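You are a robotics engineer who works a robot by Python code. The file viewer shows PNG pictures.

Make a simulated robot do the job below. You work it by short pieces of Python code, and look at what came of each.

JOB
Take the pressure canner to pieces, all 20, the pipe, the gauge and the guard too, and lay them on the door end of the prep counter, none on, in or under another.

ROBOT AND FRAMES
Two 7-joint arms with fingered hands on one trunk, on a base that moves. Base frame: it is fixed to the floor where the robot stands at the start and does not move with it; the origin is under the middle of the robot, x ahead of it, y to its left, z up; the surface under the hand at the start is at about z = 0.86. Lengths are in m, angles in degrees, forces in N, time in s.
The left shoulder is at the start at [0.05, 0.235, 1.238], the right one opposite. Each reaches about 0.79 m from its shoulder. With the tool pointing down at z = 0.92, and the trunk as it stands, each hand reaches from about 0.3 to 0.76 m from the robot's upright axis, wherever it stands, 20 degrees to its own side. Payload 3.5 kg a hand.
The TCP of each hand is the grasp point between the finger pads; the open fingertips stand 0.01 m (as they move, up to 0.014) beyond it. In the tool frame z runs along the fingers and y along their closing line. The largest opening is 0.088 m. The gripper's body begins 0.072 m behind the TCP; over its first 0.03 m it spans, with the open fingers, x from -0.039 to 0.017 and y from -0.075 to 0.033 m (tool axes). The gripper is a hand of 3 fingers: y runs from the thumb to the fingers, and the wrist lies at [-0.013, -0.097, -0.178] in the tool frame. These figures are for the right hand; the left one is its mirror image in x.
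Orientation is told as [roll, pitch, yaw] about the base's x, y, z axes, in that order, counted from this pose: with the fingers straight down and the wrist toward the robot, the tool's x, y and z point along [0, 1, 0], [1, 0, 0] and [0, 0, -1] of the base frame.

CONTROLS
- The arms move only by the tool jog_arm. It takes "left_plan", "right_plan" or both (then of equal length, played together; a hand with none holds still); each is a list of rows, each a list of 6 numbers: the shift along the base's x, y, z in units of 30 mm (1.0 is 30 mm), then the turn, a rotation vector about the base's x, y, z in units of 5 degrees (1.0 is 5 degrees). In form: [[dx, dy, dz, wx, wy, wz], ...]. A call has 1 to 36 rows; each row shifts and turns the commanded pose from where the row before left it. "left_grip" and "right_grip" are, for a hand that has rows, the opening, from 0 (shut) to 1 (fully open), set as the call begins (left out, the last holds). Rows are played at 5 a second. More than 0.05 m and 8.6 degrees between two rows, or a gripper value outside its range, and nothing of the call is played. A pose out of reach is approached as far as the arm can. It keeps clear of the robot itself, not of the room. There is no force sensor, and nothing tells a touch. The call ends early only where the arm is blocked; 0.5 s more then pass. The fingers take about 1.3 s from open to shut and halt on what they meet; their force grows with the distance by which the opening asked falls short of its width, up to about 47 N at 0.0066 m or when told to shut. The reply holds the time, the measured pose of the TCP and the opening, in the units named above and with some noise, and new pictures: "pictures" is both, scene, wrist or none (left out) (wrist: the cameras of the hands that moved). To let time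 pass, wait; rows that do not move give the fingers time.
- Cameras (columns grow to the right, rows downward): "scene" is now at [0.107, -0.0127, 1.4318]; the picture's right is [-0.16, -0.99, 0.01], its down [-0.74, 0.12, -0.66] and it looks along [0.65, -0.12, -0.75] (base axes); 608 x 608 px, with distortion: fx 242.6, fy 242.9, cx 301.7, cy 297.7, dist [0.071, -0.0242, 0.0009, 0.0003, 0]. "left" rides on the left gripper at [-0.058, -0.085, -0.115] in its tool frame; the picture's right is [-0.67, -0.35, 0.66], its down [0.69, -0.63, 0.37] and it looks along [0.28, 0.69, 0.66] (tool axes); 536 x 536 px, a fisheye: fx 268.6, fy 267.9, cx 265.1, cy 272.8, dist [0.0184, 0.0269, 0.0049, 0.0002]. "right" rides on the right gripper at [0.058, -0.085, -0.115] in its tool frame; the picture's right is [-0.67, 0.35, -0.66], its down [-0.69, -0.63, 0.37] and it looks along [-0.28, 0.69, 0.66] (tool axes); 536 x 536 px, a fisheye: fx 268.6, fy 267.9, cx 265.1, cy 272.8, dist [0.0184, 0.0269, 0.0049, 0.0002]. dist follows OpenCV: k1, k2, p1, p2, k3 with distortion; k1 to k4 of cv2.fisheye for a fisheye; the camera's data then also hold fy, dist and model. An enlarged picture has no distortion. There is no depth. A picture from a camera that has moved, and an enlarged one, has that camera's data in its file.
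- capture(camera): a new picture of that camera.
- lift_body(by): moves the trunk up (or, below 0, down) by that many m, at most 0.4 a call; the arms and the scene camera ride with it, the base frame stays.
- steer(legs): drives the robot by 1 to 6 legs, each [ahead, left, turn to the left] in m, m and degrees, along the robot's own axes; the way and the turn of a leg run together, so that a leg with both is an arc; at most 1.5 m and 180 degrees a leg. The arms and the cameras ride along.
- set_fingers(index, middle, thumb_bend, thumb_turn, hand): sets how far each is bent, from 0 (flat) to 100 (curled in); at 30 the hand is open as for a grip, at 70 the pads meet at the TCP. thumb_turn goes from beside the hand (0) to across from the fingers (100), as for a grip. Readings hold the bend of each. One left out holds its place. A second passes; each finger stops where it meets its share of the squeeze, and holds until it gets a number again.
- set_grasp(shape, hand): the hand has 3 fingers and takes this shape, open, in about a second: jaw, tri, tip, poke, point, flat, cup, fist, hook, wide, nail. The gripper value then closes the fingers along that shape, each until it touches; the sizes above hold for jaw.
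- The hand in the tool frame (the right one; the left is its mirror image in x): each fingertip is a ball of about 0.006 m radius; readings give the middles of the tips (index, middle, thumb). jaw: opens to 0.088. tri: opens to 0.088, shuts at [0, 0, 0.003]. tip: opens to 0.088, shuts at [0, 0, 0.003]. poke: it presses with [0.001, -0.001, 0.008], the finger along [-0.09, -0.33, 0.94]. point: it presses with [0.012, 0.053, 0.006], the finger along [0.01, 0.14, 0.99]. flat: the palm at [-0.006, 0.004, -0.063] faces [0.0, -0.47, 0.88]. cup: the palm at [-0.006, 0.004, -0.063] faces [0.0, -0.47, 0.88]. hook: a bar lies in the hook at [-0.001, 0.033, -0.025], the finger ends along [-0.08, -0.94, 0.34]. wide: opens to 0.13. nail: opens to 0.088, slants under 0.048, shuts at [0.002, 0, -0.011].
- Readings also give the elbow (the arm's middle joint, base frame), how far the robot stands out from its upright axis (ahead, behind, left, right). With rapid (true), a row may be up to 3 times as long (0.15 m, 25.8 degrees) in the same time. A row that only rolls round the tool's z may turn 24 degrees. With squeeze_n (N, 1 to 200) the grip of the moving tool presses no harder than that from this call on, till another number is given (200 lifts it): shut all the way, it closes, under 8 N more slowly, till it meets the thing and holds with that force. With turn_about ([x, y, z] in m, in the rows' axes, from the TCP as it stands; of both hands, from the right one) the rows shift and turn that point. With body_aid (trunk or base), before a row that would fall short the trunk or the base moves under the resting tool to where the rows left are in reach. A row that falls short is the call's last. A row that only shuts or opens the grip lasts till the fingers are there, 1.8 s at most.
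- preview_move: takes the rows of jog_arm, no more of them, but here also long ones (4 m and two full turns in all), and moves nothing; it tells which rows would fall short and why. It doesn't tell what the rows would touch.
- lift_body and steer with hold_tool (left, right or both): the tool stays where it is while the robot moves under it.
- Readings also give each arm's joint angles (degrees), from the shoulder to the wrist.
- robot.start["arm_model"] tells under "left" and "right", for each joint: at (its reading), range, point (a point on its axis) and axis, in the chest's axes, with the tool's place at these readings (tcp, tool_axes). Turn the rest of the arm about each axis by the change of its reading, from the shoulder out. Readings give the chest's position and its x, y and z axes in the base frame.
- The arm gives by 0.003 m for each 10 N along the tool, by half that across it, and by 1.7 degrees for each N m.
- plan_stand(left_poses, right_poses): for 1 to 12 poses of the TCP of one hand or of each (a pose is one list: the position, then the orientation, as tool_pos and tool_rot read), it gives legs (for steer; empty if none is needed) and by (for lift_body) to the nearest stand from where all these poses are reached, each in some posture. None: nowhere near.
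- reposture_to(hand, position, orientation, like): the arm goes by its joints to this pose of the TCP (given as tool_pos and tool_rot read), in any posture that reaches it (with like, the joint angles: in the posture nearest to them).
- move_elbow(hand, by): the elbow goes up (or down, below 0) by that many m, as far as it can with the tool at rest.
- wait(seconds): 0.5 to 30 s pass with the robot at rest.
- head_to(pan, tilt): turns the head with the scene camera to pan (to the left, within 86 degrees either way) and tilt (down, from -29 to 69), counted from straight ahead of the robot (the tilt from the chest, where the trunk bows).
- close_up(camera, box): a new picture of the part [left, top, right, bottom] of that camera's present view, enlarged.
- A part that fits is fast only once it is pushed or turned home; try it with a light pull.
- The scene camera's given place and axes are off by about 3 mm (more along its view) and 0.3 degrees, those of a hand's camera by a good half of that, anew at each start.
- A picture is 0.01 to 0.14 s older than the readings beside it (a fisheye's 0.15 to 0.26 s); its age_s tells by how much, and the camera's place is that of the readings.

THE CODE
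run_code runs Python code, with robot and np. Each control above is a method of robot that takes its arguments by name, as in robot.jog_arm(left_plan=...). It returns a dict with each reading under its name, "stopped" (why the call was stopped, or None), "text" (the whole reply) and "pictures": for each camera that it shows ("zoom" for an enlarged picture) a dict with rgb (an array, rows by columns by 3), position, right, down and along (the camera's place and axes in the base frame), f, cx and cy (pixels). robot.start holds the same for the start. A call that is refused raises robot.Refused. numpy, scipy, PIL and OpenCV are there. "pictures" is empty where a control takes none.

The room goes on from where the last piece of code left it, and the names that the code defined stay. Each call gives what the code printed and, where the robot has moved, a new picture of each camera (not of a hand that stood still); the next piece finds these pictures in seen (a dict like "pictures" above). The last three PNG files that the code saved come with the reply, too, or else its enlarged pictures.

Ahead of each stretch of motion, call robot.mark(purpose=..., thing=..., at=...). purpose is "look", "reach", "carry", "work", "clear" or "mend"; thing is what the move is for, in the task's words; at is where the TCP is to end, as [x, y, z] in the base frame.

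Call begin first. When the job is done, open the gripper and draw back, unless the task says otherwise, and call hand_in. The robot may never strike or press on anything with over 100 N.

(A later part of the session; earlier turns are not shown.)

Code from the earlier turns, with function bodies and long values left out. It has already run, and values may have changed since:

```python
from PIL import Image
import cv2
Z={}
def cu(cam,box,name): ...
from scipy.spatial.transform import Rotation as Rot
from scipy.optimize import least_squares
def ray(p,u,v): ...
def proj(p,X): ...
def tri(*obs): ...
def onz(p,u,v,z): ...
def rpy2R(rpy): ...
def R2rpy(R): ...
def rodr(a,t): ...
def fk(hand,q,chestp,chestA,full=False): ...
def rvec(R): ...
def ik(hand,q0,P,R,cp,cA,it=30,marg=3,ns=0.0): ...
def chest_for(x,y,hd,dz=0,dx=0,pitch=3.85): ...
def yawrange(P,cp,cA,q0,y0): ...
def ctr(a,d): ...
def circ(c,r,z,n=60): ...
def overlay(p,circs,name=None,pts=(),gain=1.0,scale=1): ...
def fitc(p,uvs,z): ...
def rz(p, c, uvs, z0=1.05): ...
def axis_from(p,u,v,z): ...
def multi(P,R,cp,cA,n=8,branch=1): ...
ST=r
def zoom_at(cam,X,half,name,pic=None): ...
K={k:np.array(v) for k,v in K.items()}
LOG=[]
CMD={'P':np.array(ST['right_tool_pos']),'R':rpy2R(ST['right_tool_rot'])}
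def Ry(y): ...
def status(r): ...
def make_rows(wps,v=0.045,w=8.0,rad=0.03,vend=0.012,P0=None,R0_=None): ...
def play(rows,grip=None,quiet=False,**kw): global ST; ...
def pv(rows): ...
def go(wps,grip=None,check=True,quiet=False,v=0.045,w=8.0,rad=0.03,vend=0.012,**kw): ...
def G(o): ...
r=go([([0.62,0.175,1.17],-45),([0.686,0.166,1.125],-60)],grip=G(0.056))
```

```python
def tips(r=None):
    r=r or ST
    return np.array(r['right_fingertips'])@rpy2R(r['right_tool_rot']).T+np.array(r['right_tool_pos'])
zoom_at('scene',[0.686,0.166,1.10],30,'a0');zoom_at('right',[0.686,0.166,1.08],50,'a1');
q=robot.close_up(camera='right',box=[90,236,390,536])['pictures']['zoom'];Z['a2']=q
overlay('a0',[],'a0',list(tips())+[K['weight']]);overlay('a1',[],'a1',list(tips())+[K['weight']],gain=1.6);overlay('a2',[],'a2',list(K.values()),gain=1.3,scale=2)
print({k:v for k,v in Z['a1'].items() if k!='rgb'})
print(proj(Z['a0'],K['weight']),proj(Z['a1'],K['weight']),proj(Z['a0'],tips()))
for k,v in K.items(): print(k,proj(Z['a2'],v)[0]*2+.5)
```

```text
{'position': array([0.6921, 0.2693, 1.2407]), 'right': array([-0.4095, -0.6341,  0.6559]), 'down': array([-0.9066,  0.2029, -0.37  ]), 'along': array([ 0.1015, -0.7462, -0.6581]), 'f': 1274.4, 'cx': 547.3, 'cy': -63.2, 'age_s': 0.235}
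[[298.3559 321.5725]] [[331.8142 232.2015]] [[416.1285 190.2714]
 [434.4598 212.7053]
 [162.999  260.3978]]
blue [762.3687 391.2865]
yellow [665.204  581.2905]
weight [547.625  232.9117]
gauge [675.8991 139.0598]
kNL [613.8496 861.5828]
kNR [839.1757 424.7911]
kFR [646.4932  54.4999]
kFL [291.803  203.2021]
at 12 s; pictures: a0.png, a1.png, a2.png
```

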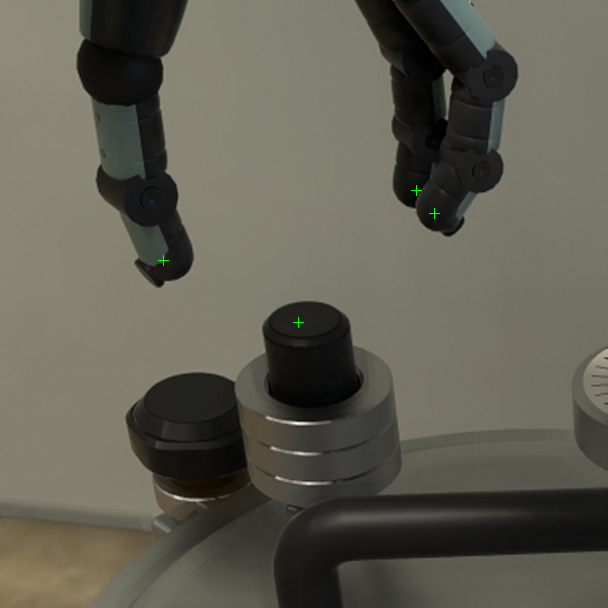

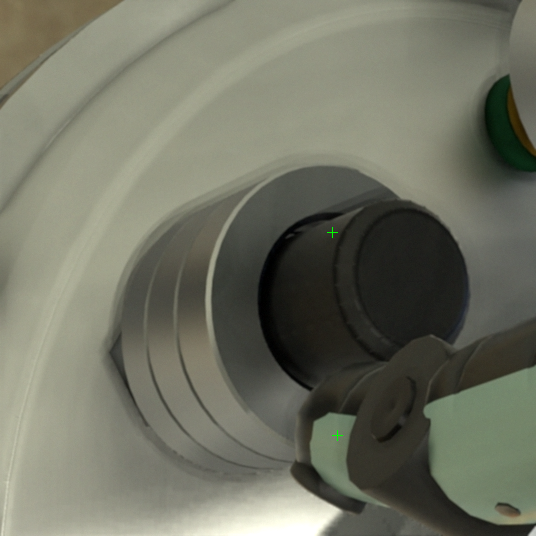

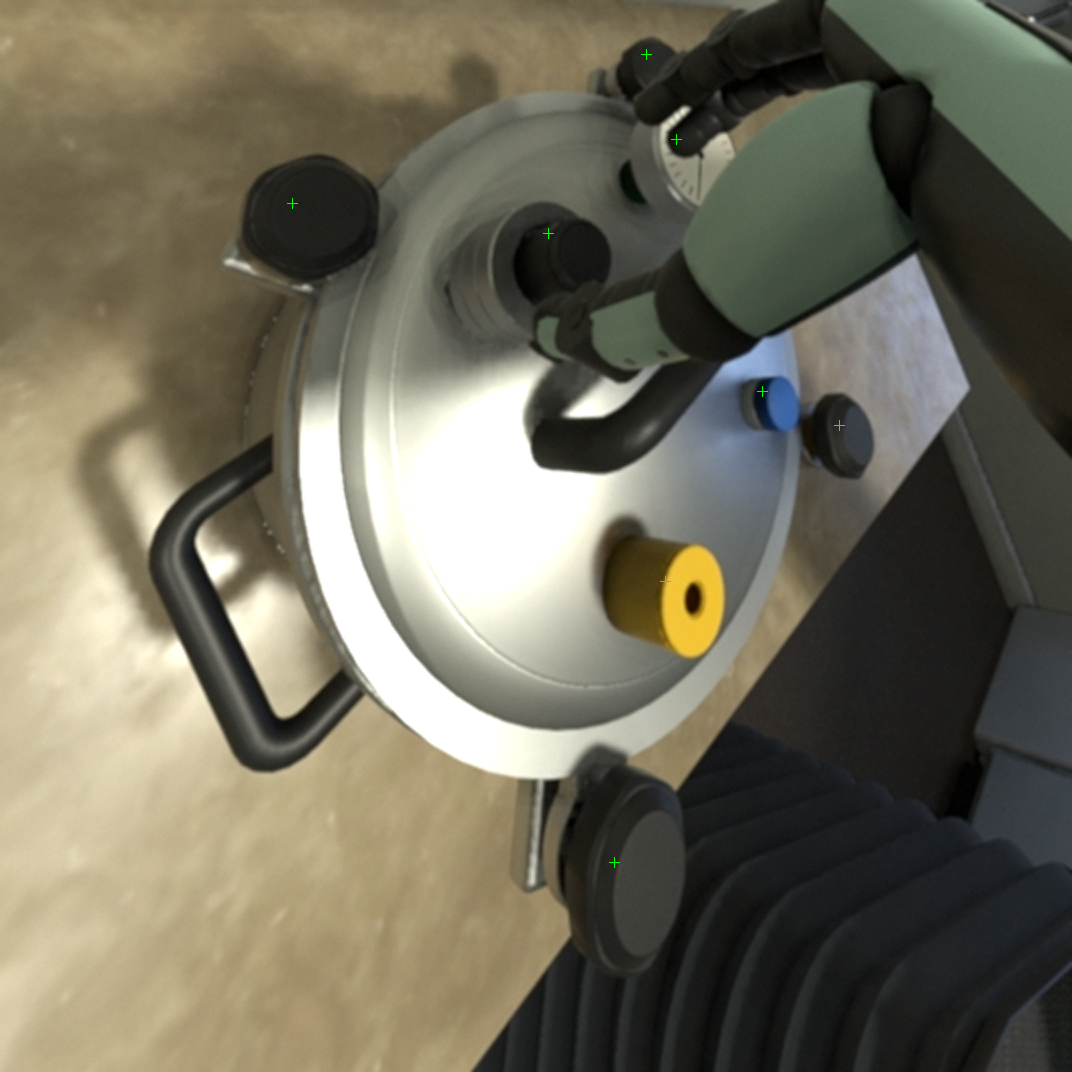

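```python
OBS=[]  # (picture name, camera, stand index, point name, u, v, sigma px)
def add(n,cam,st,d,s=1.5,sc=1):
    for k,(u,v) in d.items(): OBS.append((n,cam,st,k,(u+.5)/sc-.5,(v+.5)/sc-.5,s))
add('s4','scene',0,{'blue':(121,133),'kNR':(341,258)},2);add('s3','scene',0,{'yellow':(363,91),'kNL':(162,358)},2)
add('s1','scene',0,{'weight':(256,119)},2);add('s2','scene',0,{'gauge':(220,152),'kFR':(425,131)},2)
add('l4','left',0,{'blue':(105,266),'kNR':(368,209)},2.5);add('l3','left',0,{'yellow':(147,139),'kNL':(188,388)},2);add('l1','left',0,{'weight':(206,178),'kFL':(104,370)},2.5);add('l2','left',0,{'gauge':(202,266)},2)
add('r0','right',0,{'blue':(373,356),'yellow':(267,244),'gauge':(460,283),'kNL':(138,234),'kNR':(377,428),'kFR':(499,323)},1.5);add('r1','right',0,{'weight':(272,140)},2.5)
add('t0','scene',1,{'blue':(410,358),'yellow':(193,342),'weight':(191,136),'gauge':(387,167),'kNL':(94,456),'kNR':(515,432),'kFR':(465,169)},1.5)
add('t1','right',1,{'blue':(198,343),'yellow':(177,168),'weight':(310,110),'gauge':(326,256),'kNL':(90,119),'kNR':(162,486),'kFL':(263,45)},1.5)
add('a0','scene',1,{'weight':(306,320),'kFL':(198,397)},2)
add('a1','right',1,{'weight':(411,274)},2)
add('a2','right',1,{'blue':(778,404),'yellow':(694,599),'kNL':(648,884),'kNR':(852,437),'kFL':(315,216),'gauge':(700,153)},1.0,2)
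FIX={}
for i,t in enumerate(tips()): FIX['tipa%d'%i]=t
add('a0','scene',1,{'tipa2':(165,255),'tipa1':(439,209)},4)
add('a1','right',1,{'tipa2':(345,430)},10)
def corr(p,e):
    B=np.stack([p['right'],p['down'],p['along']],1);U,_,Vt=np.linalg.svd(B);B=U@Vt
    B2=B@rodr_v(e[3:]);q=dict(p);q['position']=p['position']+B@e[:3];q['right'],q['down'],q['along']=B2.T
    return q
def rodr_v(v): return cv2.Rodrigues(np.array(v,float))[0]
CAL={'scene':np.zeros(6),'right':np.zeros(6),'left':np.zeros(6)}
def ba(K,verbose=True,nst=2):
    names=sorted({o[3] for o in OBS if o[3] not in FIX});cams=['scene','right','left']
    views=sorted({tuple(np.round(Z[o[0]]['position'],4)) for o in OBS})
    x0=np.r_[np.concatenate([K[n] for n in names]),np.zeros(18+3+6*len(views))]
    n3=3*len(names)
    def f(x,ret=False):
        res=[];cache={}
        for n,cam,st,k,u,v,s in OBS:
            if n not in cache:
                vi=views.index(tuple(np.round(Z[n]['position'],4)))
                cache[n]=corr(Z[n],x[n3+6*cams.index(cam):n3+6*cams.index(cam)+6]+x[n3+21+6*vi:n3+27+6*vi])
            X=FIX[k] if k in FIX else x[3*names.index(k):3*names.index(k)+3]
            if st==0:
                o=x[n3+18:n3+21];X=rodr_v([0,0,o[2]])@X+[o[0],o[1],0]
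            res+=list((proj(cache[n],X)[0]-[u,v])/s)
        if ret: return np.array(res).reshape(-1,2)
        e=x[n3:]
        pri=np.r_[[.002,.002,.004]+[.004]*3,([.0012,.0012,.002]+[.0025]*3)*2,[.003,.003,.004],[.0003]*3+[.0008]*3]
        pri=np.r_[pri[:21],np.tile(pri[21:],len(views))]
        return np.r_[res,e/pri]
    s=least_squares(f,x0,x_scale=0.001);x=s.x
    cov=np.linalg.inv(s.jac.T@s.jac);sd=np.sqrt(np.diag(cov))
    for i,n in enumerate(names):
        K[n]=x[3*i:3*i+3].copy()
        if verbose: print(n,K[n],(sd[3*i:3*i+3]*1000).round(1))
    for i,c in enumerate(cams): CAL[c]=x[n3+6*i:n3+6*i+6].copy();print(c,(CAL[c][:3]*1000).round(1),np.degrees(CAL[c][3:]).round(2))
    print('odo',x[n3+18:n3+21],'cost',2*s.cost,'n',2*len(OBS))
    R=f(x,True)
    for o,rr in zip(OBS,R):
        if np.abs(rr).max()>2: print('  big',o[0],o[3],rr.round(1))
ba(K)
```

```text
blue [0.572  0.0628 1.0531] [0.7 0.5 0.9]
gauge [0.6874 0.0749 1.0794] [0.8 0.6 0.9]
kFL [0.7186 0.2083 1.0497] [0.8 0.5 1. ]
kFR [0.7329 0.0356 1.0517] [7.2 0.9 4.6]
kNL [0.5122 0.191  1.0505] [0.7 0.5 0.9]
kNR [0.5284 0.0185 1.0498] [0.7 0.6 1. ]
weight [0.6769 0.1659 1.101 ] [0.6 0.4 0.7]
yellow [0.5635 0.1543 1.0685] [0.6 0.4 0.8]
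scene [-1.6 -1.2  3.1] [-0.11 -0.15  0.3 ]
right [-1.7  0.1  0.1] [ 0.11  0.02 -0.12]
left [ 1.3 -0.8 -2.5] [0.07 0.   0.03]
odo [-0.0002  0.0004 -0.0004] cost 74.83933654308109 n 94
  big a2 kFL [ 2.2 -1.9]
at 12 s; pictures: none, as the robot has not moved
```

```python
CAMOF={o[0]:o[1] for o in OBS}
_zoom_at=zoom_at
def zoom_at(cam,X,half,name,pic=None):
    CAMOF[name]=cam;_zoom_at(cam,X,half,name,pic);return cz(name)
def cz(n): return corr(Z[n],CAL[CAMOF[n]])
cw=K['weight'][:2]
a0=cz('a0');a1=cz('a1')
print('ring1 top',rz(a0,cw,[(236,388),(395,380),(315,426),(275,420)],1.08),rz(a1,cw,[(207,290),(310,166),(240,205),(235,390),(280,435)],1.08))
print('ring2 top',rz(a0,cw,[(242,425),(320,453),(397,412),(275,448)],1.07),rz(a1,cw,[(176,320),(200,395),(200,235)],1.07))
print('ring3 top',rz(a0,cw,[(245,452),(322,480),(400,440),(280,476)],1.06),rz(a1,cw,[(145,330),(175,410),(165,250)],1.06))
print('ring3 bot',rz(a0,cw,[(248,475),(290,503),(402,462),(380,490)],1.06),rz(a1,cw,[(121,330),(150,425),(135,265)],1.06))
cs=[(cw,0.0202,1.0832),(cw,0.0202,1.0742),(cw,0.0202,1.0652),(cw,0.0202,1.058),(cw,0.0113,1.0995)]
overlay(a0,cs,'o0',tips(),gain=1.4);overlay(a1,cs,'o1',tips(),gain=1.4)
```

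```text
ring1 top (array([0.0201, 1.0828]), np.float64(0.0004)) (array([0.0194, 1.0831]), np.float64(0.0001))
ring2 top (array([0.0202, 1.0745]), np.float64(0.0007)) (array([0.0186, 1.0728]), np.float64(0.0001))
ring3 top (array([0.0205, 1.0665]), np.float64(0.0009)) (array([0.02  , 1.0667]), np.float64(0.0003))
ring3 bot (array([0.0202, 1.0587]), np.float64(0.0011)) (array([0.0213, 1.0615]), np.float64(0.0))
at 12 s; pictures: o0.png, o1.png
```

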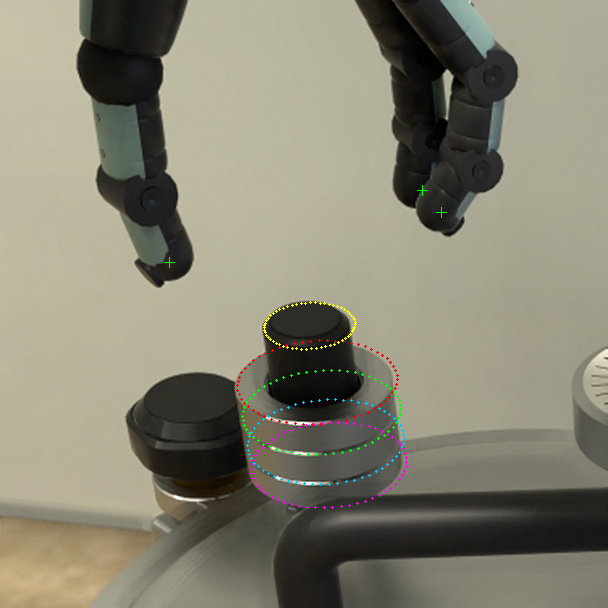

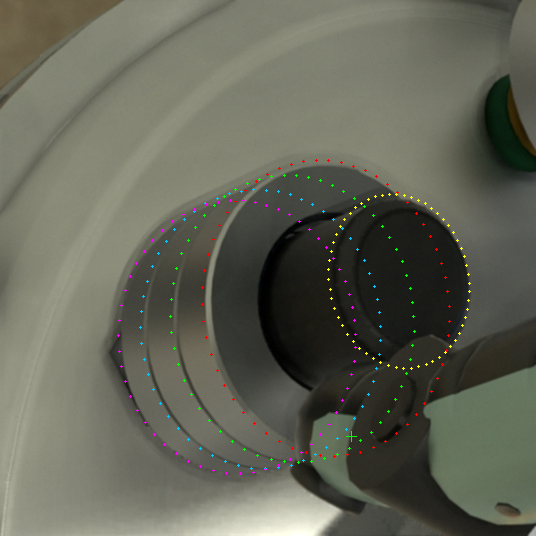

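```python
zoom_at('scene',[0.254,-0.503,0.86],25,'c0');zoom_at('right',[0.254,-0.503,0.86],25,'c1')
CAMOF['s5']='scene';CAMOF['s7']='scene';CAMOF['s6']='scene';CAMOF['start_right']='right';CAMOF['start_scene']='scene';CAMOF['start_left']='left';CAMOF['s0']='scene';CAMOF['l0']='left'
print(tri((cz('s5'),555,414),(cz('start_right'),244,518),(cz('a2'),484.7,194.3)))
```

```text
(array([ 0.2544, -0.4971,  0.8623]), array([2.8394, 2.4334, 1.2525]))
at 12 s; pictures: c0.png, c1.png
```

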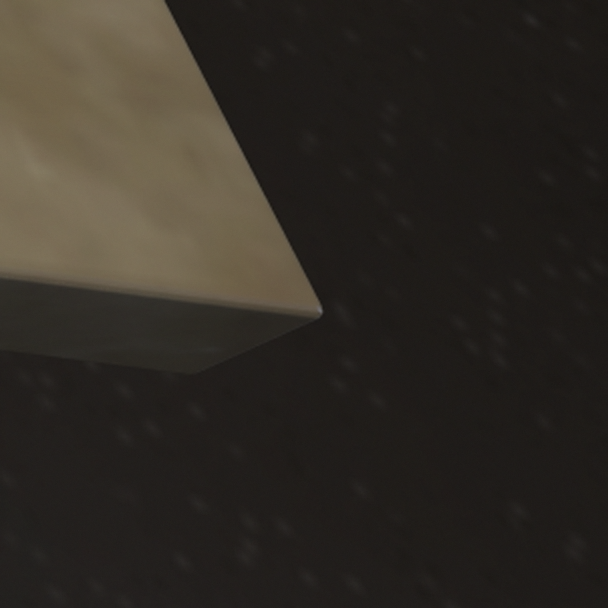

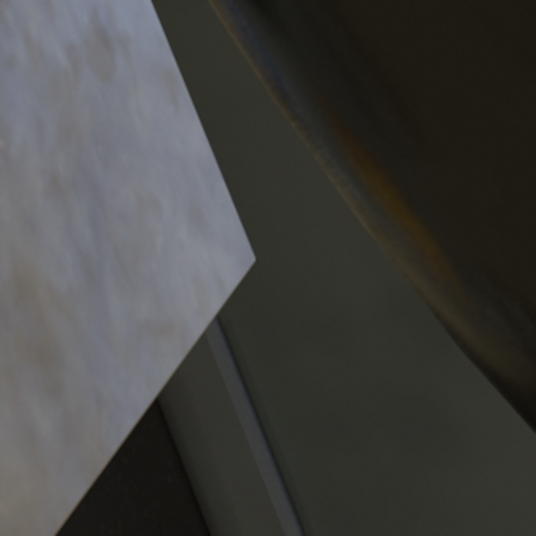

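```python
print(tri((cz('c0'),322,312),(cz('c1'),256,260)),tri((cz('c0'),322,312),(cz('c1'),256,260),(cz('s5'),555,414),(cz('start_right'),244,518)))
print(onz(cz('s5'),372,66,0.86),onz(cz('s6'),290,115,0.86),onz(cz('s6'),22,470,0.86),onz(cz('s5'),555,414,0.86))
def sync():
    CMD['P']=np.array(ST['right_tool_pos']);CMD['R']=rpy2R(ST['right_tool_rot'])
def grip(o,n=1,quiet=False,**kw): return play([[0]*6]*n,grip=G(o),quiet=quiet,**kw)
def tcp_for(c,z,yaw,dx=0.001): return np.r_[c[:2],z]+Ry(yaw)[:,0]*dx
sync()
P=tcp_for(cw,1.083,-60)
robot.mark(purpose='reach',thing='top weight ring',at=list(P))
go([(P+[0,0,0.02],-60),(P,-60)],rad=0.012)
grip(0,squeeze_n=10)
def look(X,half=(25,45),pre='v'):
    out=[]
    for cam,h in zip(('scene','right'),half):
        if h: out.append(zoom_at(cam,X,h,pre+cam[0]))
    return out
_=look(P)
```

```text
(array([ 0.2537, -0.4967,  0.8619]), array([2.2228, 2.2228])) (array([ 0.2541, -0.4975,  0.8611]), array([2.3321, 2.3065, 2.1323, 2.8234]))
[ 0.786  -0.5835  0.86  ] [0.9598 0.5124 0.86  ] [0.4267 0.5972 0.86  ] [ 0.2525 -0.4967  0.86  ]
t 13.2 stop None P [0.6788, 0.166, 1.0834] [-0.4, 0.0, -60.0] open 0.0563 q [99.7, 67.0, -103.3, 72.5, -140.0, 127.8, -93.3] elb [0.5051, -0.0194, 1.3177]
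   tips [[0.0047, 0.0347, 0.0032], [-0.009, 0.0336, 0.0027], [0.0001, -0.0345, 0.0032]] bend [45.0, 45.0, 45.0, 99.0]
t 15.1 stop None P [0.6787, 0.1659, 1.0835] [-0.4, 0.0, -60.0] open 0.0308 q [99.7, 67.0, -103.3, 72.5, -140.0, 127.8, -93.3] elb [0.5051, -0.0194, 1.3177]
   tips [[0.0052, 0.02, 0.0022], [-0.0101, 0.0214, 0.0036], [0.0001, -0.0253, 0.0021]] bend [57.0, 56.0, 55.0, 100.0]
at 15 s; pictures: scene, right, vs.png, vr.png
```

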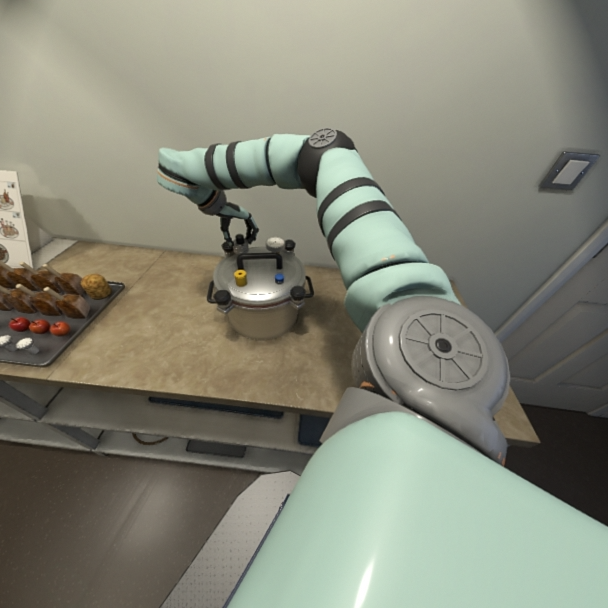

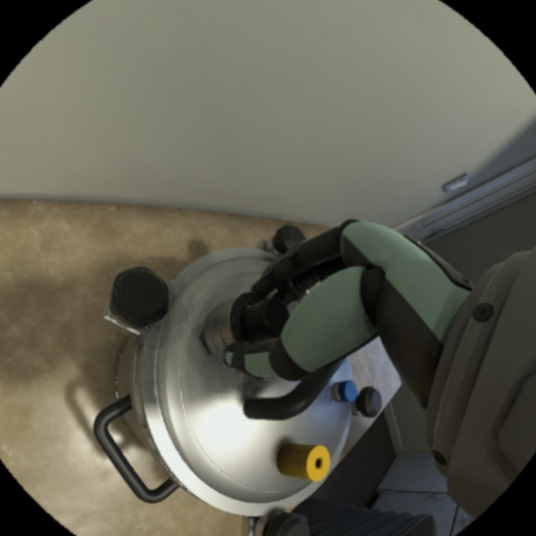

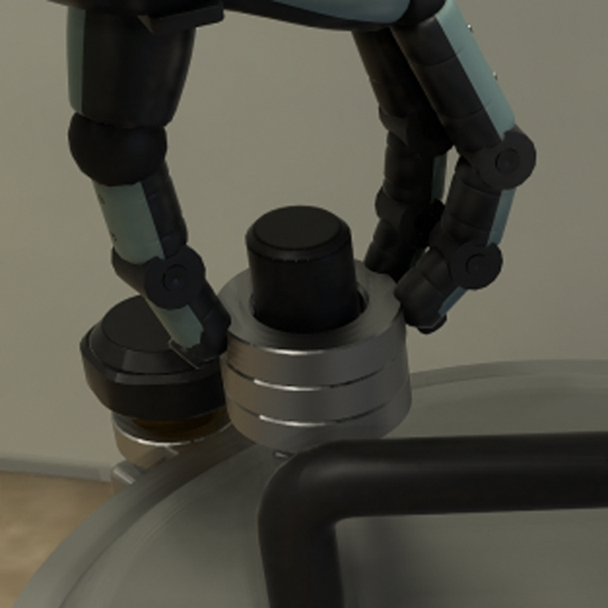

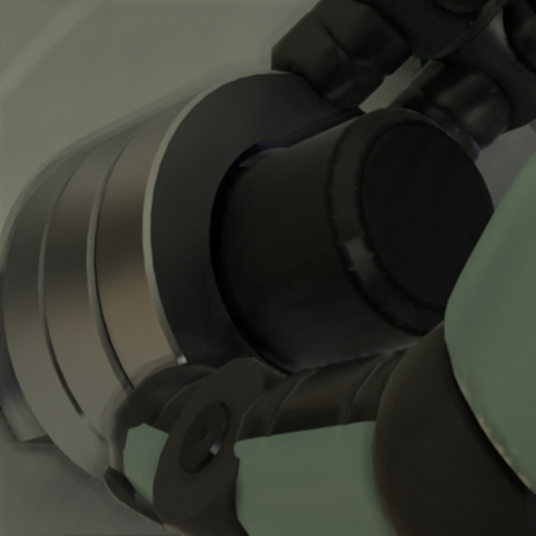

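```python
C0=np.array([0.2535,-0.497]);ang=np.arctan2(0.4267-0.2525,0.5972+0.4967);EA=np.array([np.sin(ang),np.cos(ang)]);ED=np.array([np.cos(ang),-np.sin(ang)]);ZC=0.861
print(np.degrees(ang),[(np.array(p)-C0)@np.stack([EA,ED],1) for p in ([0.786,-0.5835],[0.9598,0.5124],[0.623,0.113])])
robot.mark(purpose='carry',thing='top weight ring',at=list(np.r_[ctr(0.30,0.50),0.871]))
go([(CMD['P']+[0,0,0.04],None)],v=0.015)
_=look(CMD['P']-[0,0,0.02],(28,55))
```

```text
9.048190192122116 [array([-0.0017,  0.5395]), array([1.1079, 0.5388]), array([0.6605, 0.269 ])]
t 16.1 stop None P [0.6792, 0.1663, 1.1221] [-0.4, 0.0, -60.0] open 0.0308 q [105.7, 67.3, -106.6, 71.0, -140.0, 131.6, -98.7] elb [0.4978, -0.0181, 1.3409]
   tips [[0.0052, 0.02, 0.0022], [-0.0101, 0.0214, 0.0036], [0.0001, -0.0253, 0.0021]] bend [57.0, 56.0, 55.0, 100.0]
at 16 s; pictures: scene, right, vs.png, vr.png
```

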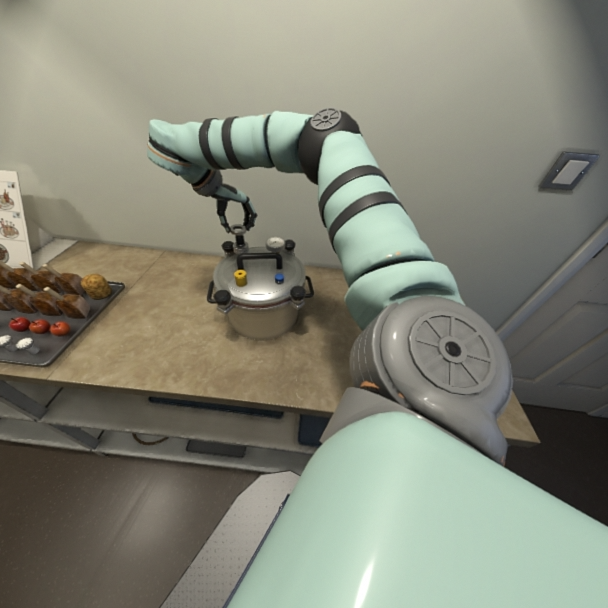

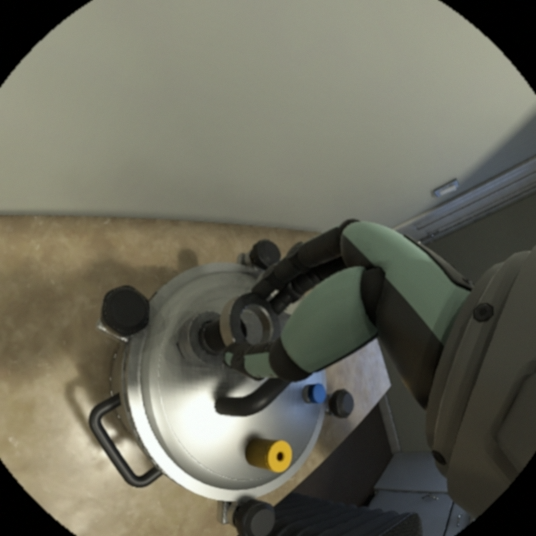

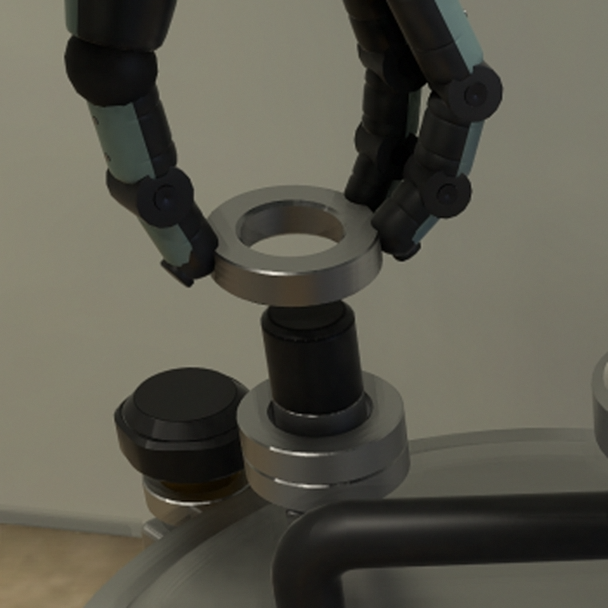

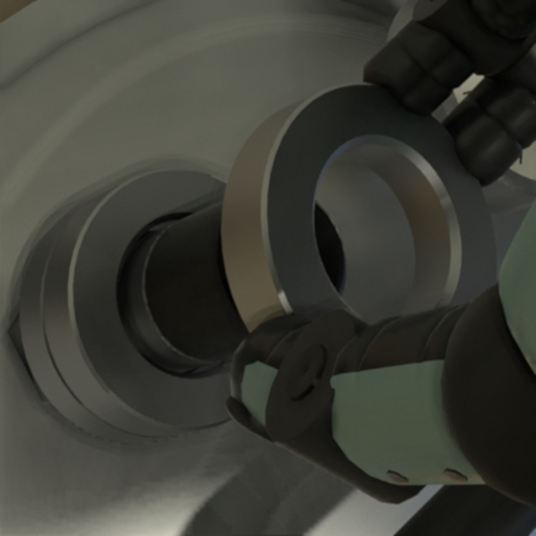

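```python
CC=(K['kNL'][:2]+K['kNR'][:2]+K['kFL'][:2])/3;CC=(K['kNR'][:2]+K['kFL'][:2])/2
K['kFR']=np.r_[2*CC-K['kNL'][:2],1.05];print(CC,K['kFR'])
hd=np.radians(5.3);EH=np.array([np.sin(hd),-np.cos(hd)]);EP=np.array([np.cos(hd),np.sin(hd)])
OB={'pot':(CC,0.122,0.86,1.04)}
for k in('kNL','kNR','kFL','kFR'): OB[k]=(K[k][:2],0.021,1.0,1.051)
OB['gauge']=(K['gauge'][:2],0.027,1.03,1.08);OB['weight']=(cw,0.021,1.03,1.101);OB['guard']=(K['yellow'][:2],0.014,1.03,1.069);OB['plug']=(K['blue'][:2],0.012,1.03,1.054)
for i,s in enumerate(np.linspace(-0.05,0.05,9)): OB['lidhandle%d'%i]=(CC+EH*s,0.008,1.03,1.084)
for sg in(-1,1):
    for i,s in enumerate(np.linspace(-0.04,0.04,5)): OB['pothandle%d%d'%(sg,i)]=(CC+sg*EH*0.145+EP*s,0.016,0.96,1.0)
BODY=[([-0.011,-0.02,-0.087],0.04),([-0.005,0.02,-0.07],0.025),([-0.012,-0.055,-0.12],0.048),([-0.013,-0.097,-0.178],0.07),([0.06,-0.095,-0.125],0.034),([0,-0.035,-0.05],0.018)]
def hand_spheres(o):
    h=o/2+0.004
    F=[]
    for x,s in((0.005,1),(-0.009,1),(0,-1)):
        F+=[([x,s*h,0.003],0.007),([x,s*(h+0.008),-0.011],0.008),([x,s*(h+0.012),-0.035],0.009)]
    return F
def clear(P,R,o,skip=()):
    best=[(9,''),(9,'')]
    for j,SP in enumerate((hand_spheres(o),BODY)):
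        for c,r in SP:
            X=P+R@np.array(c)
            d=0.539-(X[:2]-C0)@ED-r
            if d<best[j][0]: best[j]=(d,'wall')
            for k,(cc_,rr,z0,z1) in OB.items():
                if any(k.startswith(s) for s in skip): continue
                dr=np.linalg.norm(X[:2]-cc_)-rr;dz=max(X[2]-z1,z0-X[2])
                d=(np.hypot(max(dr,0),max(dz,0)) if max(dr,dz)>0 else max(dr,dz))-r
                if d<best[j][0]: best[j]=(d,k)
    return best
def chk(wps,o,skip=(),P0=None,R0_=None,**kw):
    rows,_,_=make_rows(wps,P0=P0,R0_=R0_,**kw);P=np.array(CMD['P'] if P0 is None else P0);R=CMD['R'] if R0_ is None else R0_;best=[(9,'',0),(9,'',0)]
    for i,row in enumerate(rows):
        for _ in range(3):
            P=P+np.array(row[:3])*0.01;R=Rot.from_rotvec(np.radians(np.array(row[3:])*5/3)).as_matrix()@R
            b=clear(P,R,o,skip)
            for j in(0,1):
                if b[j][0]<best[j][0]: best[j]=(round(float(b[j][0]),3),b[j][1],i)
    print('rows',len(rows),'fingers',best[0],'body',best[1],'|',pv(rows) if P0 is None else '')
    return min(best[0][0],best[1][0])
def carry_wps(a,d,z,yaw,zt=1.125,ymid=None):
    p=ctr(a,d);c=CMD['P']
    m=np.array([p[0],p[1]])+ (c[:2]-p)/np.linalg.norm(c[:2]-p)*0.06
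    return [(np.r_[m,zt-0.01],yaw),(np.r_[p,z+0.07],yaw),(np.r_[p,z],yaw)]
W=carry_wps(0.30,0.48,0.872,-45);chk(W,0.04,('weight',))
```

```text
[0.6235 0.1134] [0.7349 0.0357 1.05  ]
rows 17 fingers (0.018, 'wall', 16) body (0.021, 'wall', 16) | every row is in reach
at 16 s; pictures: scene
```

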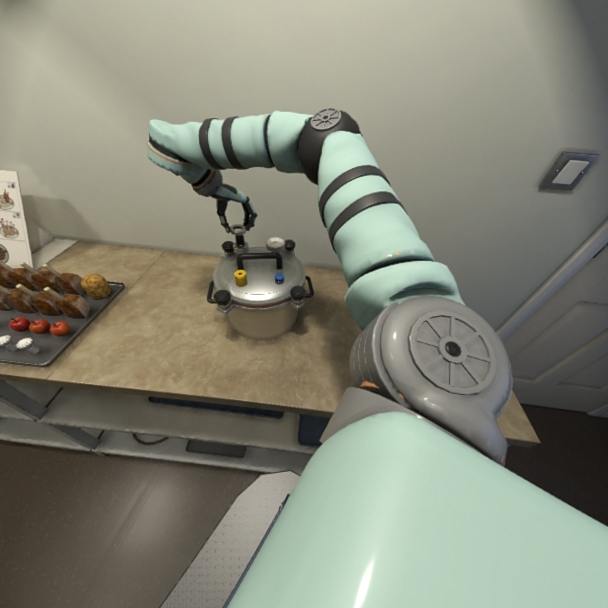

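```python
W=carry_wps(0.30,0.48,0.873,-45)
go(W,vend=0.006)
_=look(CMD['P']-[0,0,0.005],(0,50))
```

```text
t 20.2 stop None P [0.7765, -0.2773, 0.8724] [-0.2, 0.3, -45.0] open 0.0308 q [56.0, 94.5, -120.5, 63.1, -103.1, 32.7, -87.8] elb [0.4929, -0.2065, 1.2571]
   tips [[0.0052, 0.02, 0.0022], [-0.009, 0.0209, 0.004], [0.0001, -0.0253, 0.0021]] bend [57.0, 56.0, 55.0, 100.0]
at 20 s; pictures: scene, right, vr.png
```

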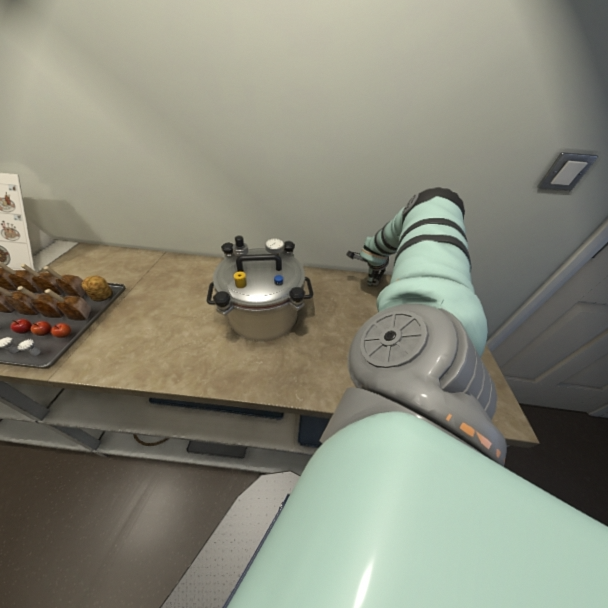

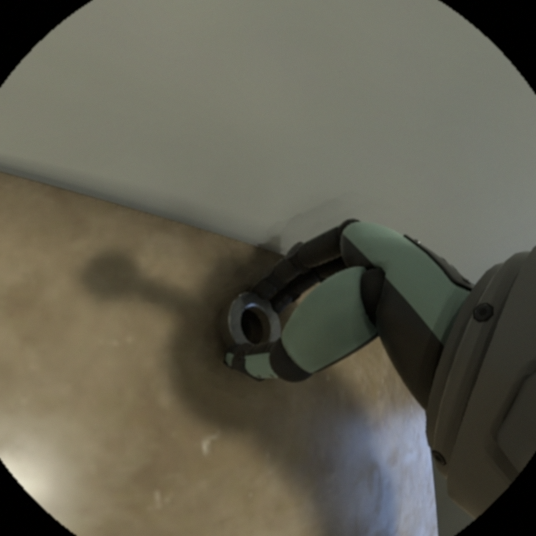

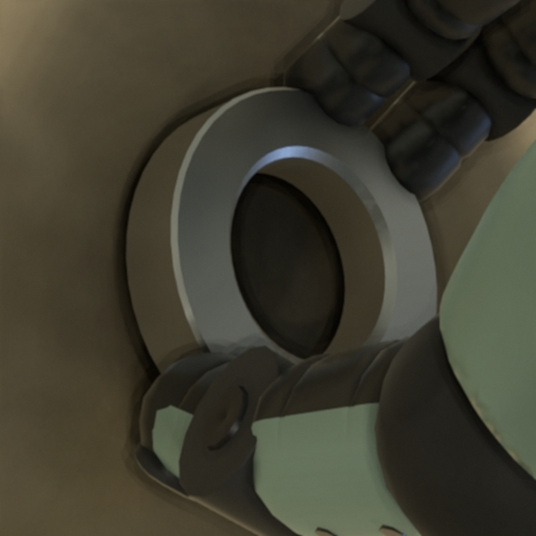

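```python
Z['w1']=seen['right'];CAMOF['w1']='right';Z['ringhold']=Z['vr'];CAMOF['ringhold']='right'
X=onz(cz('w1'),208,443,0.861);print(X,proj(cz('s5'),X));X2=onz(cz('w1'),158,497,0.861);print(X2,proj(cz('s5'),X2))
def warp(p,c,z,h=0.05,n=400):
    g=np.linspace(-h,h,n);XX,YY=np.meshgrid(g,g)
    Pw=np.stack([c[0]-YY.ravel(),c[1]-XX.ravel(),np.full(n*n,z)],1)
    uv=proj(p,Pw).astype(np.float32).reshape(n,n,2)
    return cv2.remap(p['rgb'],uv[...,0],uv[...,1],cv2.INTER_CUBIC)
cm=(X+X2)/2
pr=zoom_at('right',cm,80,'b1');ps=zoom_at('scene',cm,25,'b0')
def hp(im):
    g=cv2.cvtColor(im,cv2.COLOR_RGB2GRAY).astype(np.float32);g=np.log(g+5);return cv2.GaussianBlur(g,(0,0),2.5)-cv2.GaussianBlur(g,(0,0),14)
for z in (0.856,0.859,0.862,0.865):
    A=hp(warp(pr,cm,z,0.035,280));B=hp(warp(ps,cm,z,0.035,280))
    m=cv2.matchTemplate(B,A[40:-40,40:-40],cv2.TM_CCOEFF_NORMED);_,mx,_,loc=cv2.minMaxLoc(m);print(z,mx,(np.array(loc)-40)*0.25)
Image.fromarray(np.hstack([warp(pr,cm,0.861),warp(ps,cm,0.861)])).save('wp.png')
```

```text
[ 0.7174 -0.2364  0.861 ] [[165.3404 119.191 ]]
[ 0.7003 -0.2047  0.861 ] [[146.2569 129.8879]]
0.856 0.9518102407455444 [ 0. -7.]
0.859 0.9722380638122559 [-0.25 -2.75]
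0.862 0.9497748613357544 [-0.5   1.25]
0.865 0.8477870225906372 [-0.75  5.5 ]
at 20 s; pictures: b1.png, b0.png, wp.png
```

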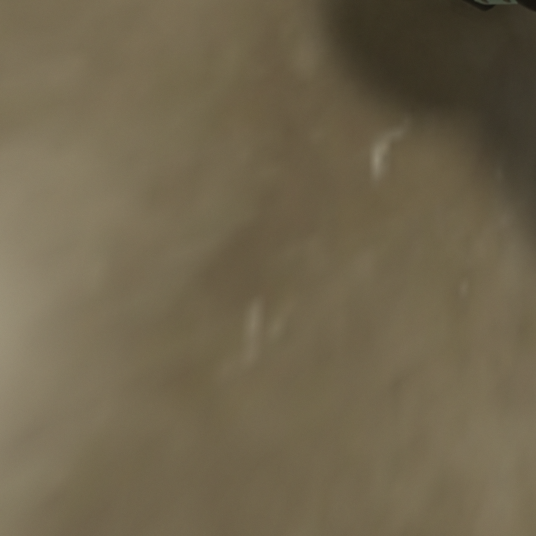

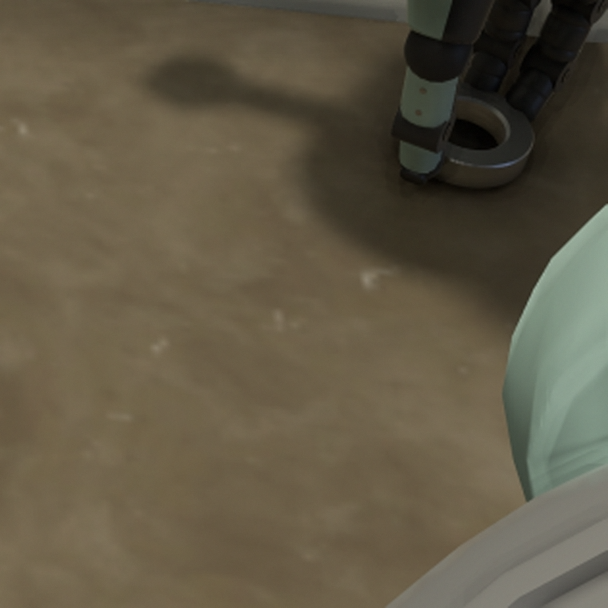

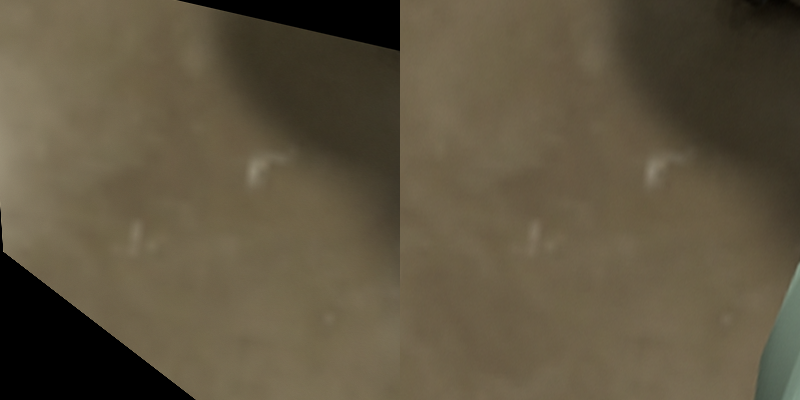

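```python
ps=zoom_at('scene',np.r_[cw,1.08],25,'b0');overlay(ps,[(cw,0.02,1.075),(cw,0.02,1.067),(cw,0.0113,1.0995)],'o0',gain=1.4)
play([[0,0,-0.04,0,0,0]],quiet=True)
robot.mark(purpose='clear',thing='top weight ring',at=list(CMD['P']+[0,0,0.07]))
grip(0.054)
def back_wps(P,yaw,zt=1.13,above=0.035):
    c=CMD['P'];u=(P[:2]-c[:2])/np.linalg.norm(P[:2]-c[:2])
    y0=R2rpy(CMD['R'])[2]
    return [(c+[0,0,0.07],None),(np.r_[c[:2]+u*0.05,zt],None),(np.r_[P[:2],max(zt,P[2]+above)],yaw),(P,yaw)]
P=tcp_for(cw,1.075,-60,0.002)
W=back_wps(P,-60,1.135);chk(W,0.054,rad=0.022)
```

```text
t 21.9 stop None P [0.7765, -0.277, 0.8719] [-0.2, 0.3, -45.0] open 0.0544 q [55.9, 94.4, -120.4, 63.1, -103.1, 32.7, -87.7] elb [0.4937, -0.204, 1.2557]
   tips [[0.005, 0.033, 0.0033], [-0.009, 0.0322, 0.0036], [0.0002, -0.0336, 0.0023]] bend [45.0, 45.0, 46.0, 100.0]
rows 19 fingers (0.003, 'weight', 17) body (0.01, 'weight', 18) | every row is in reach
at 22 s; pictures: scene, right, b0.png, o0.png
```

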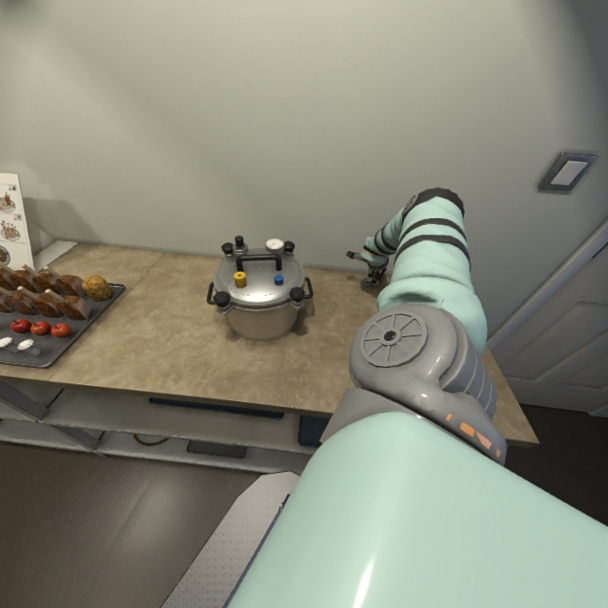

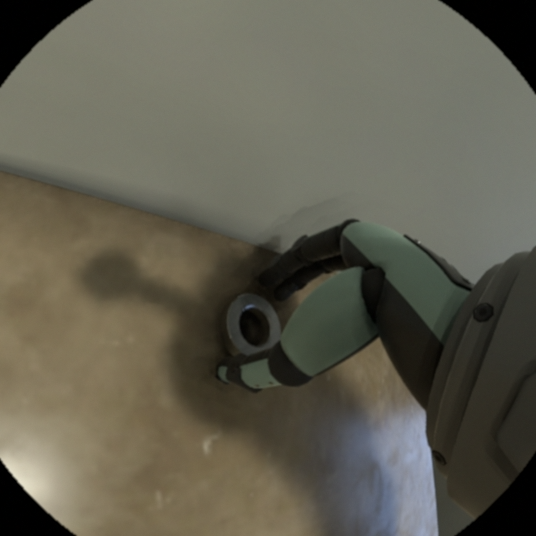

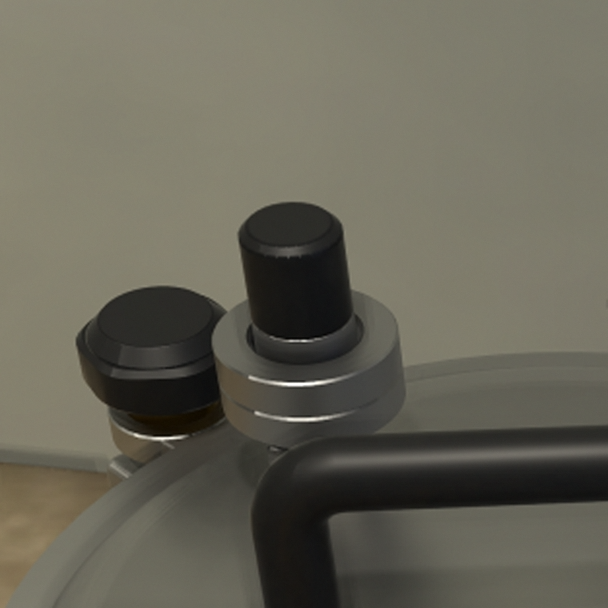

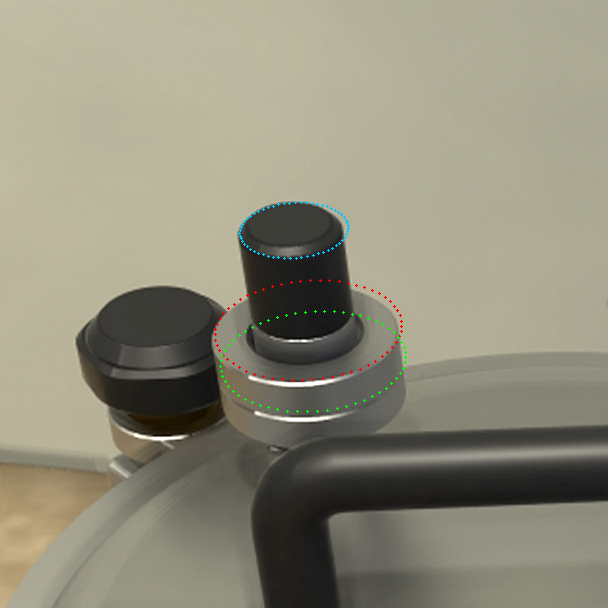

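```python
PLACED={'ring1':ctr(0.30,0.48)}
P=tcp_for(cw,1.0745,-60,0.002)
robot.mark(purpose='reach',thing='second weight ring',at=list(P))
go(back_wps(P,-60,1.14),rad=0.022,vend=0.006)
grip(0,squeeze_n=10)
robot.mark(purpose='carry',thing='second weight ring',at=list(np.r_[ctr(0.36,0.48),0.872]))
go([(CMD['P']+[0,0,0.048],None)],v=0.016)
_=look(CMD['P']-[0,0,0.025],(28,55))
```

```text
t 26.7 stop None P [0.6801, 0.1653, 1.0737] [-0.4, 0.3, -59.9] open 0.0547 q [98.9, 66.7, -104.0, 72.5, -138.1, 125.2, -91.3] elb [0.5084, -0.0164, 1.3162]
   tips [[0.005, 0.033, 0.0033], [-0.009, 0.0322, 0.0036], [0.0002, -0.0336, 0.0023]] bend [45.0, 45.0, 46.0, 99.0]
t 28.3 stop None P [0.6801, 0.1654, 1.0736] [-0.4, 0.3, -59.9] open 0.0326 q [98.9, 66.7, -104.0, 72.5, -138.1, 125.2, -91.3] elb [0.5084, -0.0164, 1.3162]
   tips [[0.0051, 0.021, 0.003], [-0.0086, 0.0215, 0.0026], [0.0004, -0.024, 0.0022]] bend [57.0, 56.0, 55.0, 100.0]
t 29.6 stop None P [0.6805, 0.1655, 1.1224] [-0.4, 0.3, -59.9] open 0.033 q [106.0, 67.3, -107.7, 71.1, -138.2, 129.8, -97.7] elb [0.4996, -0.0188, 1.3426]
   tips [[0.0051, 0.021, 0.003], [-0.0086, 0.0215, 0.0026], [0.0008, -0.0238, 0.0027]] bend [57.0, 56.0, 55.0, 100.0]
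at 30 s; pictures: scene, right, vs.png, vr.png
```

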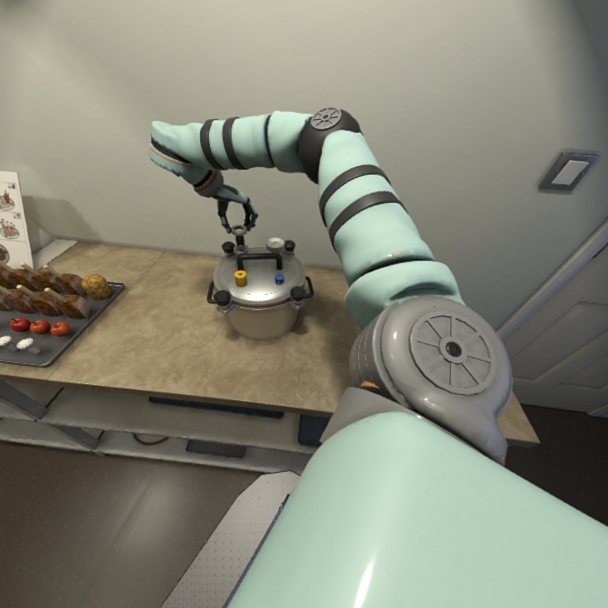

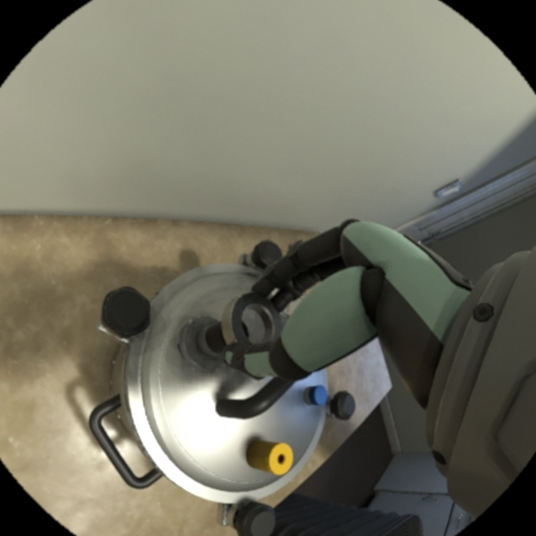

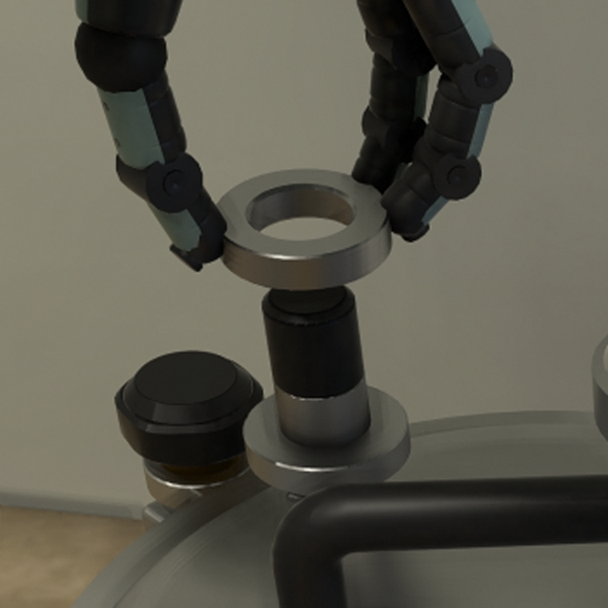

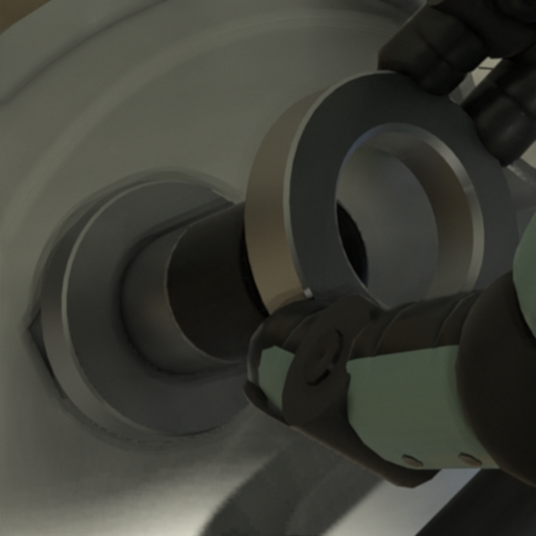

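```python
sync()
W=carry_wps(0.36,0.48,0.8715,-45);assert chk(W,0.04,('weight',))>0.01
go(W,vend=0.006)
robot.mark(purpose='clear',thing='second weight ring',at=list(CMD['P']+[0,0,0.07]))
grip(0.05)
PLACED['ring2']=ctr(0.36,0.48)
_=look(CMD['P']-[0,0,0.005],(0,70))
P=tcp_for(cw,1.092,-60,0.002)
W=back_wps(P,-60,1.14);chk(W,0.05,('weight',),rad=0.022)
robot.mark(purpose='reach',thing='weight body',at=list(P))
go(W,rad=0.022,vend=0.006)
grip(0,squeeze_n=12)
robot.mark(purpose='carry',thing='weight body',at=list(np.r_[ctr(0.42,0.48),0.895]))
go([(CMD['P']+[0,0,0.05],None)],v=0.016)
_=look(CMD['P']-[0,0,0.05],(32,60),'u')
```

```text
rows 15 fingers (0.018, 'wall', 14) body (0.021, 'wall', 14) | every row is in reach
t 33.3 stop None P [0.7838, -0.2187, 0.871] [0.0, -0.1, -45.3] open 0.0316 q [64.8, 91.3, -124.2, 65.6, -110.1, 40.1, -82.5] elb [0.5031, -0.1814, 1.251]
   tips [[0.005, 0.0202, 0.0033], [-0.0092, 0.0205, 0.0032], [0.0008, -0.0238, 0.0027]] bend [57.0, 56.0, 55.0, 100.0]
t 35.3 stop None P [0.7842, -0.2163, 0.871] [0.0, -0.1, -45.3] open 0.0499 q [65.2, 91.4, -124.2, 65.9, -110.4, 40.5, -82.5] elb [0.5017, -0.1815, 1.2539]
   tips [[0.0048, 0.0314, 0.0038], [-0.0095, 0.0311, 0.0039], [0.0001, -0.0319, 0.0032]] bend [47.0, 47.0, 47.0, 100.0]
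rows 17 fingers (0.014, 'wall', 1) body (0.021, 'wall', 1) | every row is in reach
t 39.8 stop None P [0.6791, 0.1666, 1.0938] [0.2, 0.0, -59.8] open 0.0499 q [101.0, 67.3, -103.7, 72.8, -140.3, 128.4, -93.8] elb [0.5044, -0.0177, 1.3248]
   tips [[0.0048, 0.0314, 0.0038], [-0.0095, 0.0311, 0.0039], [0.0001, -0.0319, 0.0032]] bend [47.0, 47.0, 47.0, 100.0]
t 41.9 stop None P [0.6794, 0.1665, 1.0936] [0.2, 0.0, -59.8] open 0.0142 q [101.0, 67.3, -103.7, 72.9, -140.4, 128.4, -93.8] elb [0.5045, -0.0191, 1.3232]
   tips [[0.0048, 0.0097, 0.0025], [-0.009, 0.0117, 0.0035], [0.0004, -0.0155, 0.0016]] bend [66.0, 64.0, 61.0, 100.0]
t 43.1 stop None P [0.6781, 0.1669, 1.1425] [0.2, 0.0, -59.8] open 0.0136 q [108.7, 67.4, -108.0, 70.8, -140.4, 133.2, -100.6] elb [0.4958, -0.0164, 1.352]
   tips [[0.0048, 0.0097, 0.0025], [-0.0092, 0.0111, 0.0036], [0.0009, -0.016, 0.0012]] bend [67.0, 65.0, 61.0, 100.0]
at 43 s; pictures: scene, right, vr.png, us.png, ur.png
```

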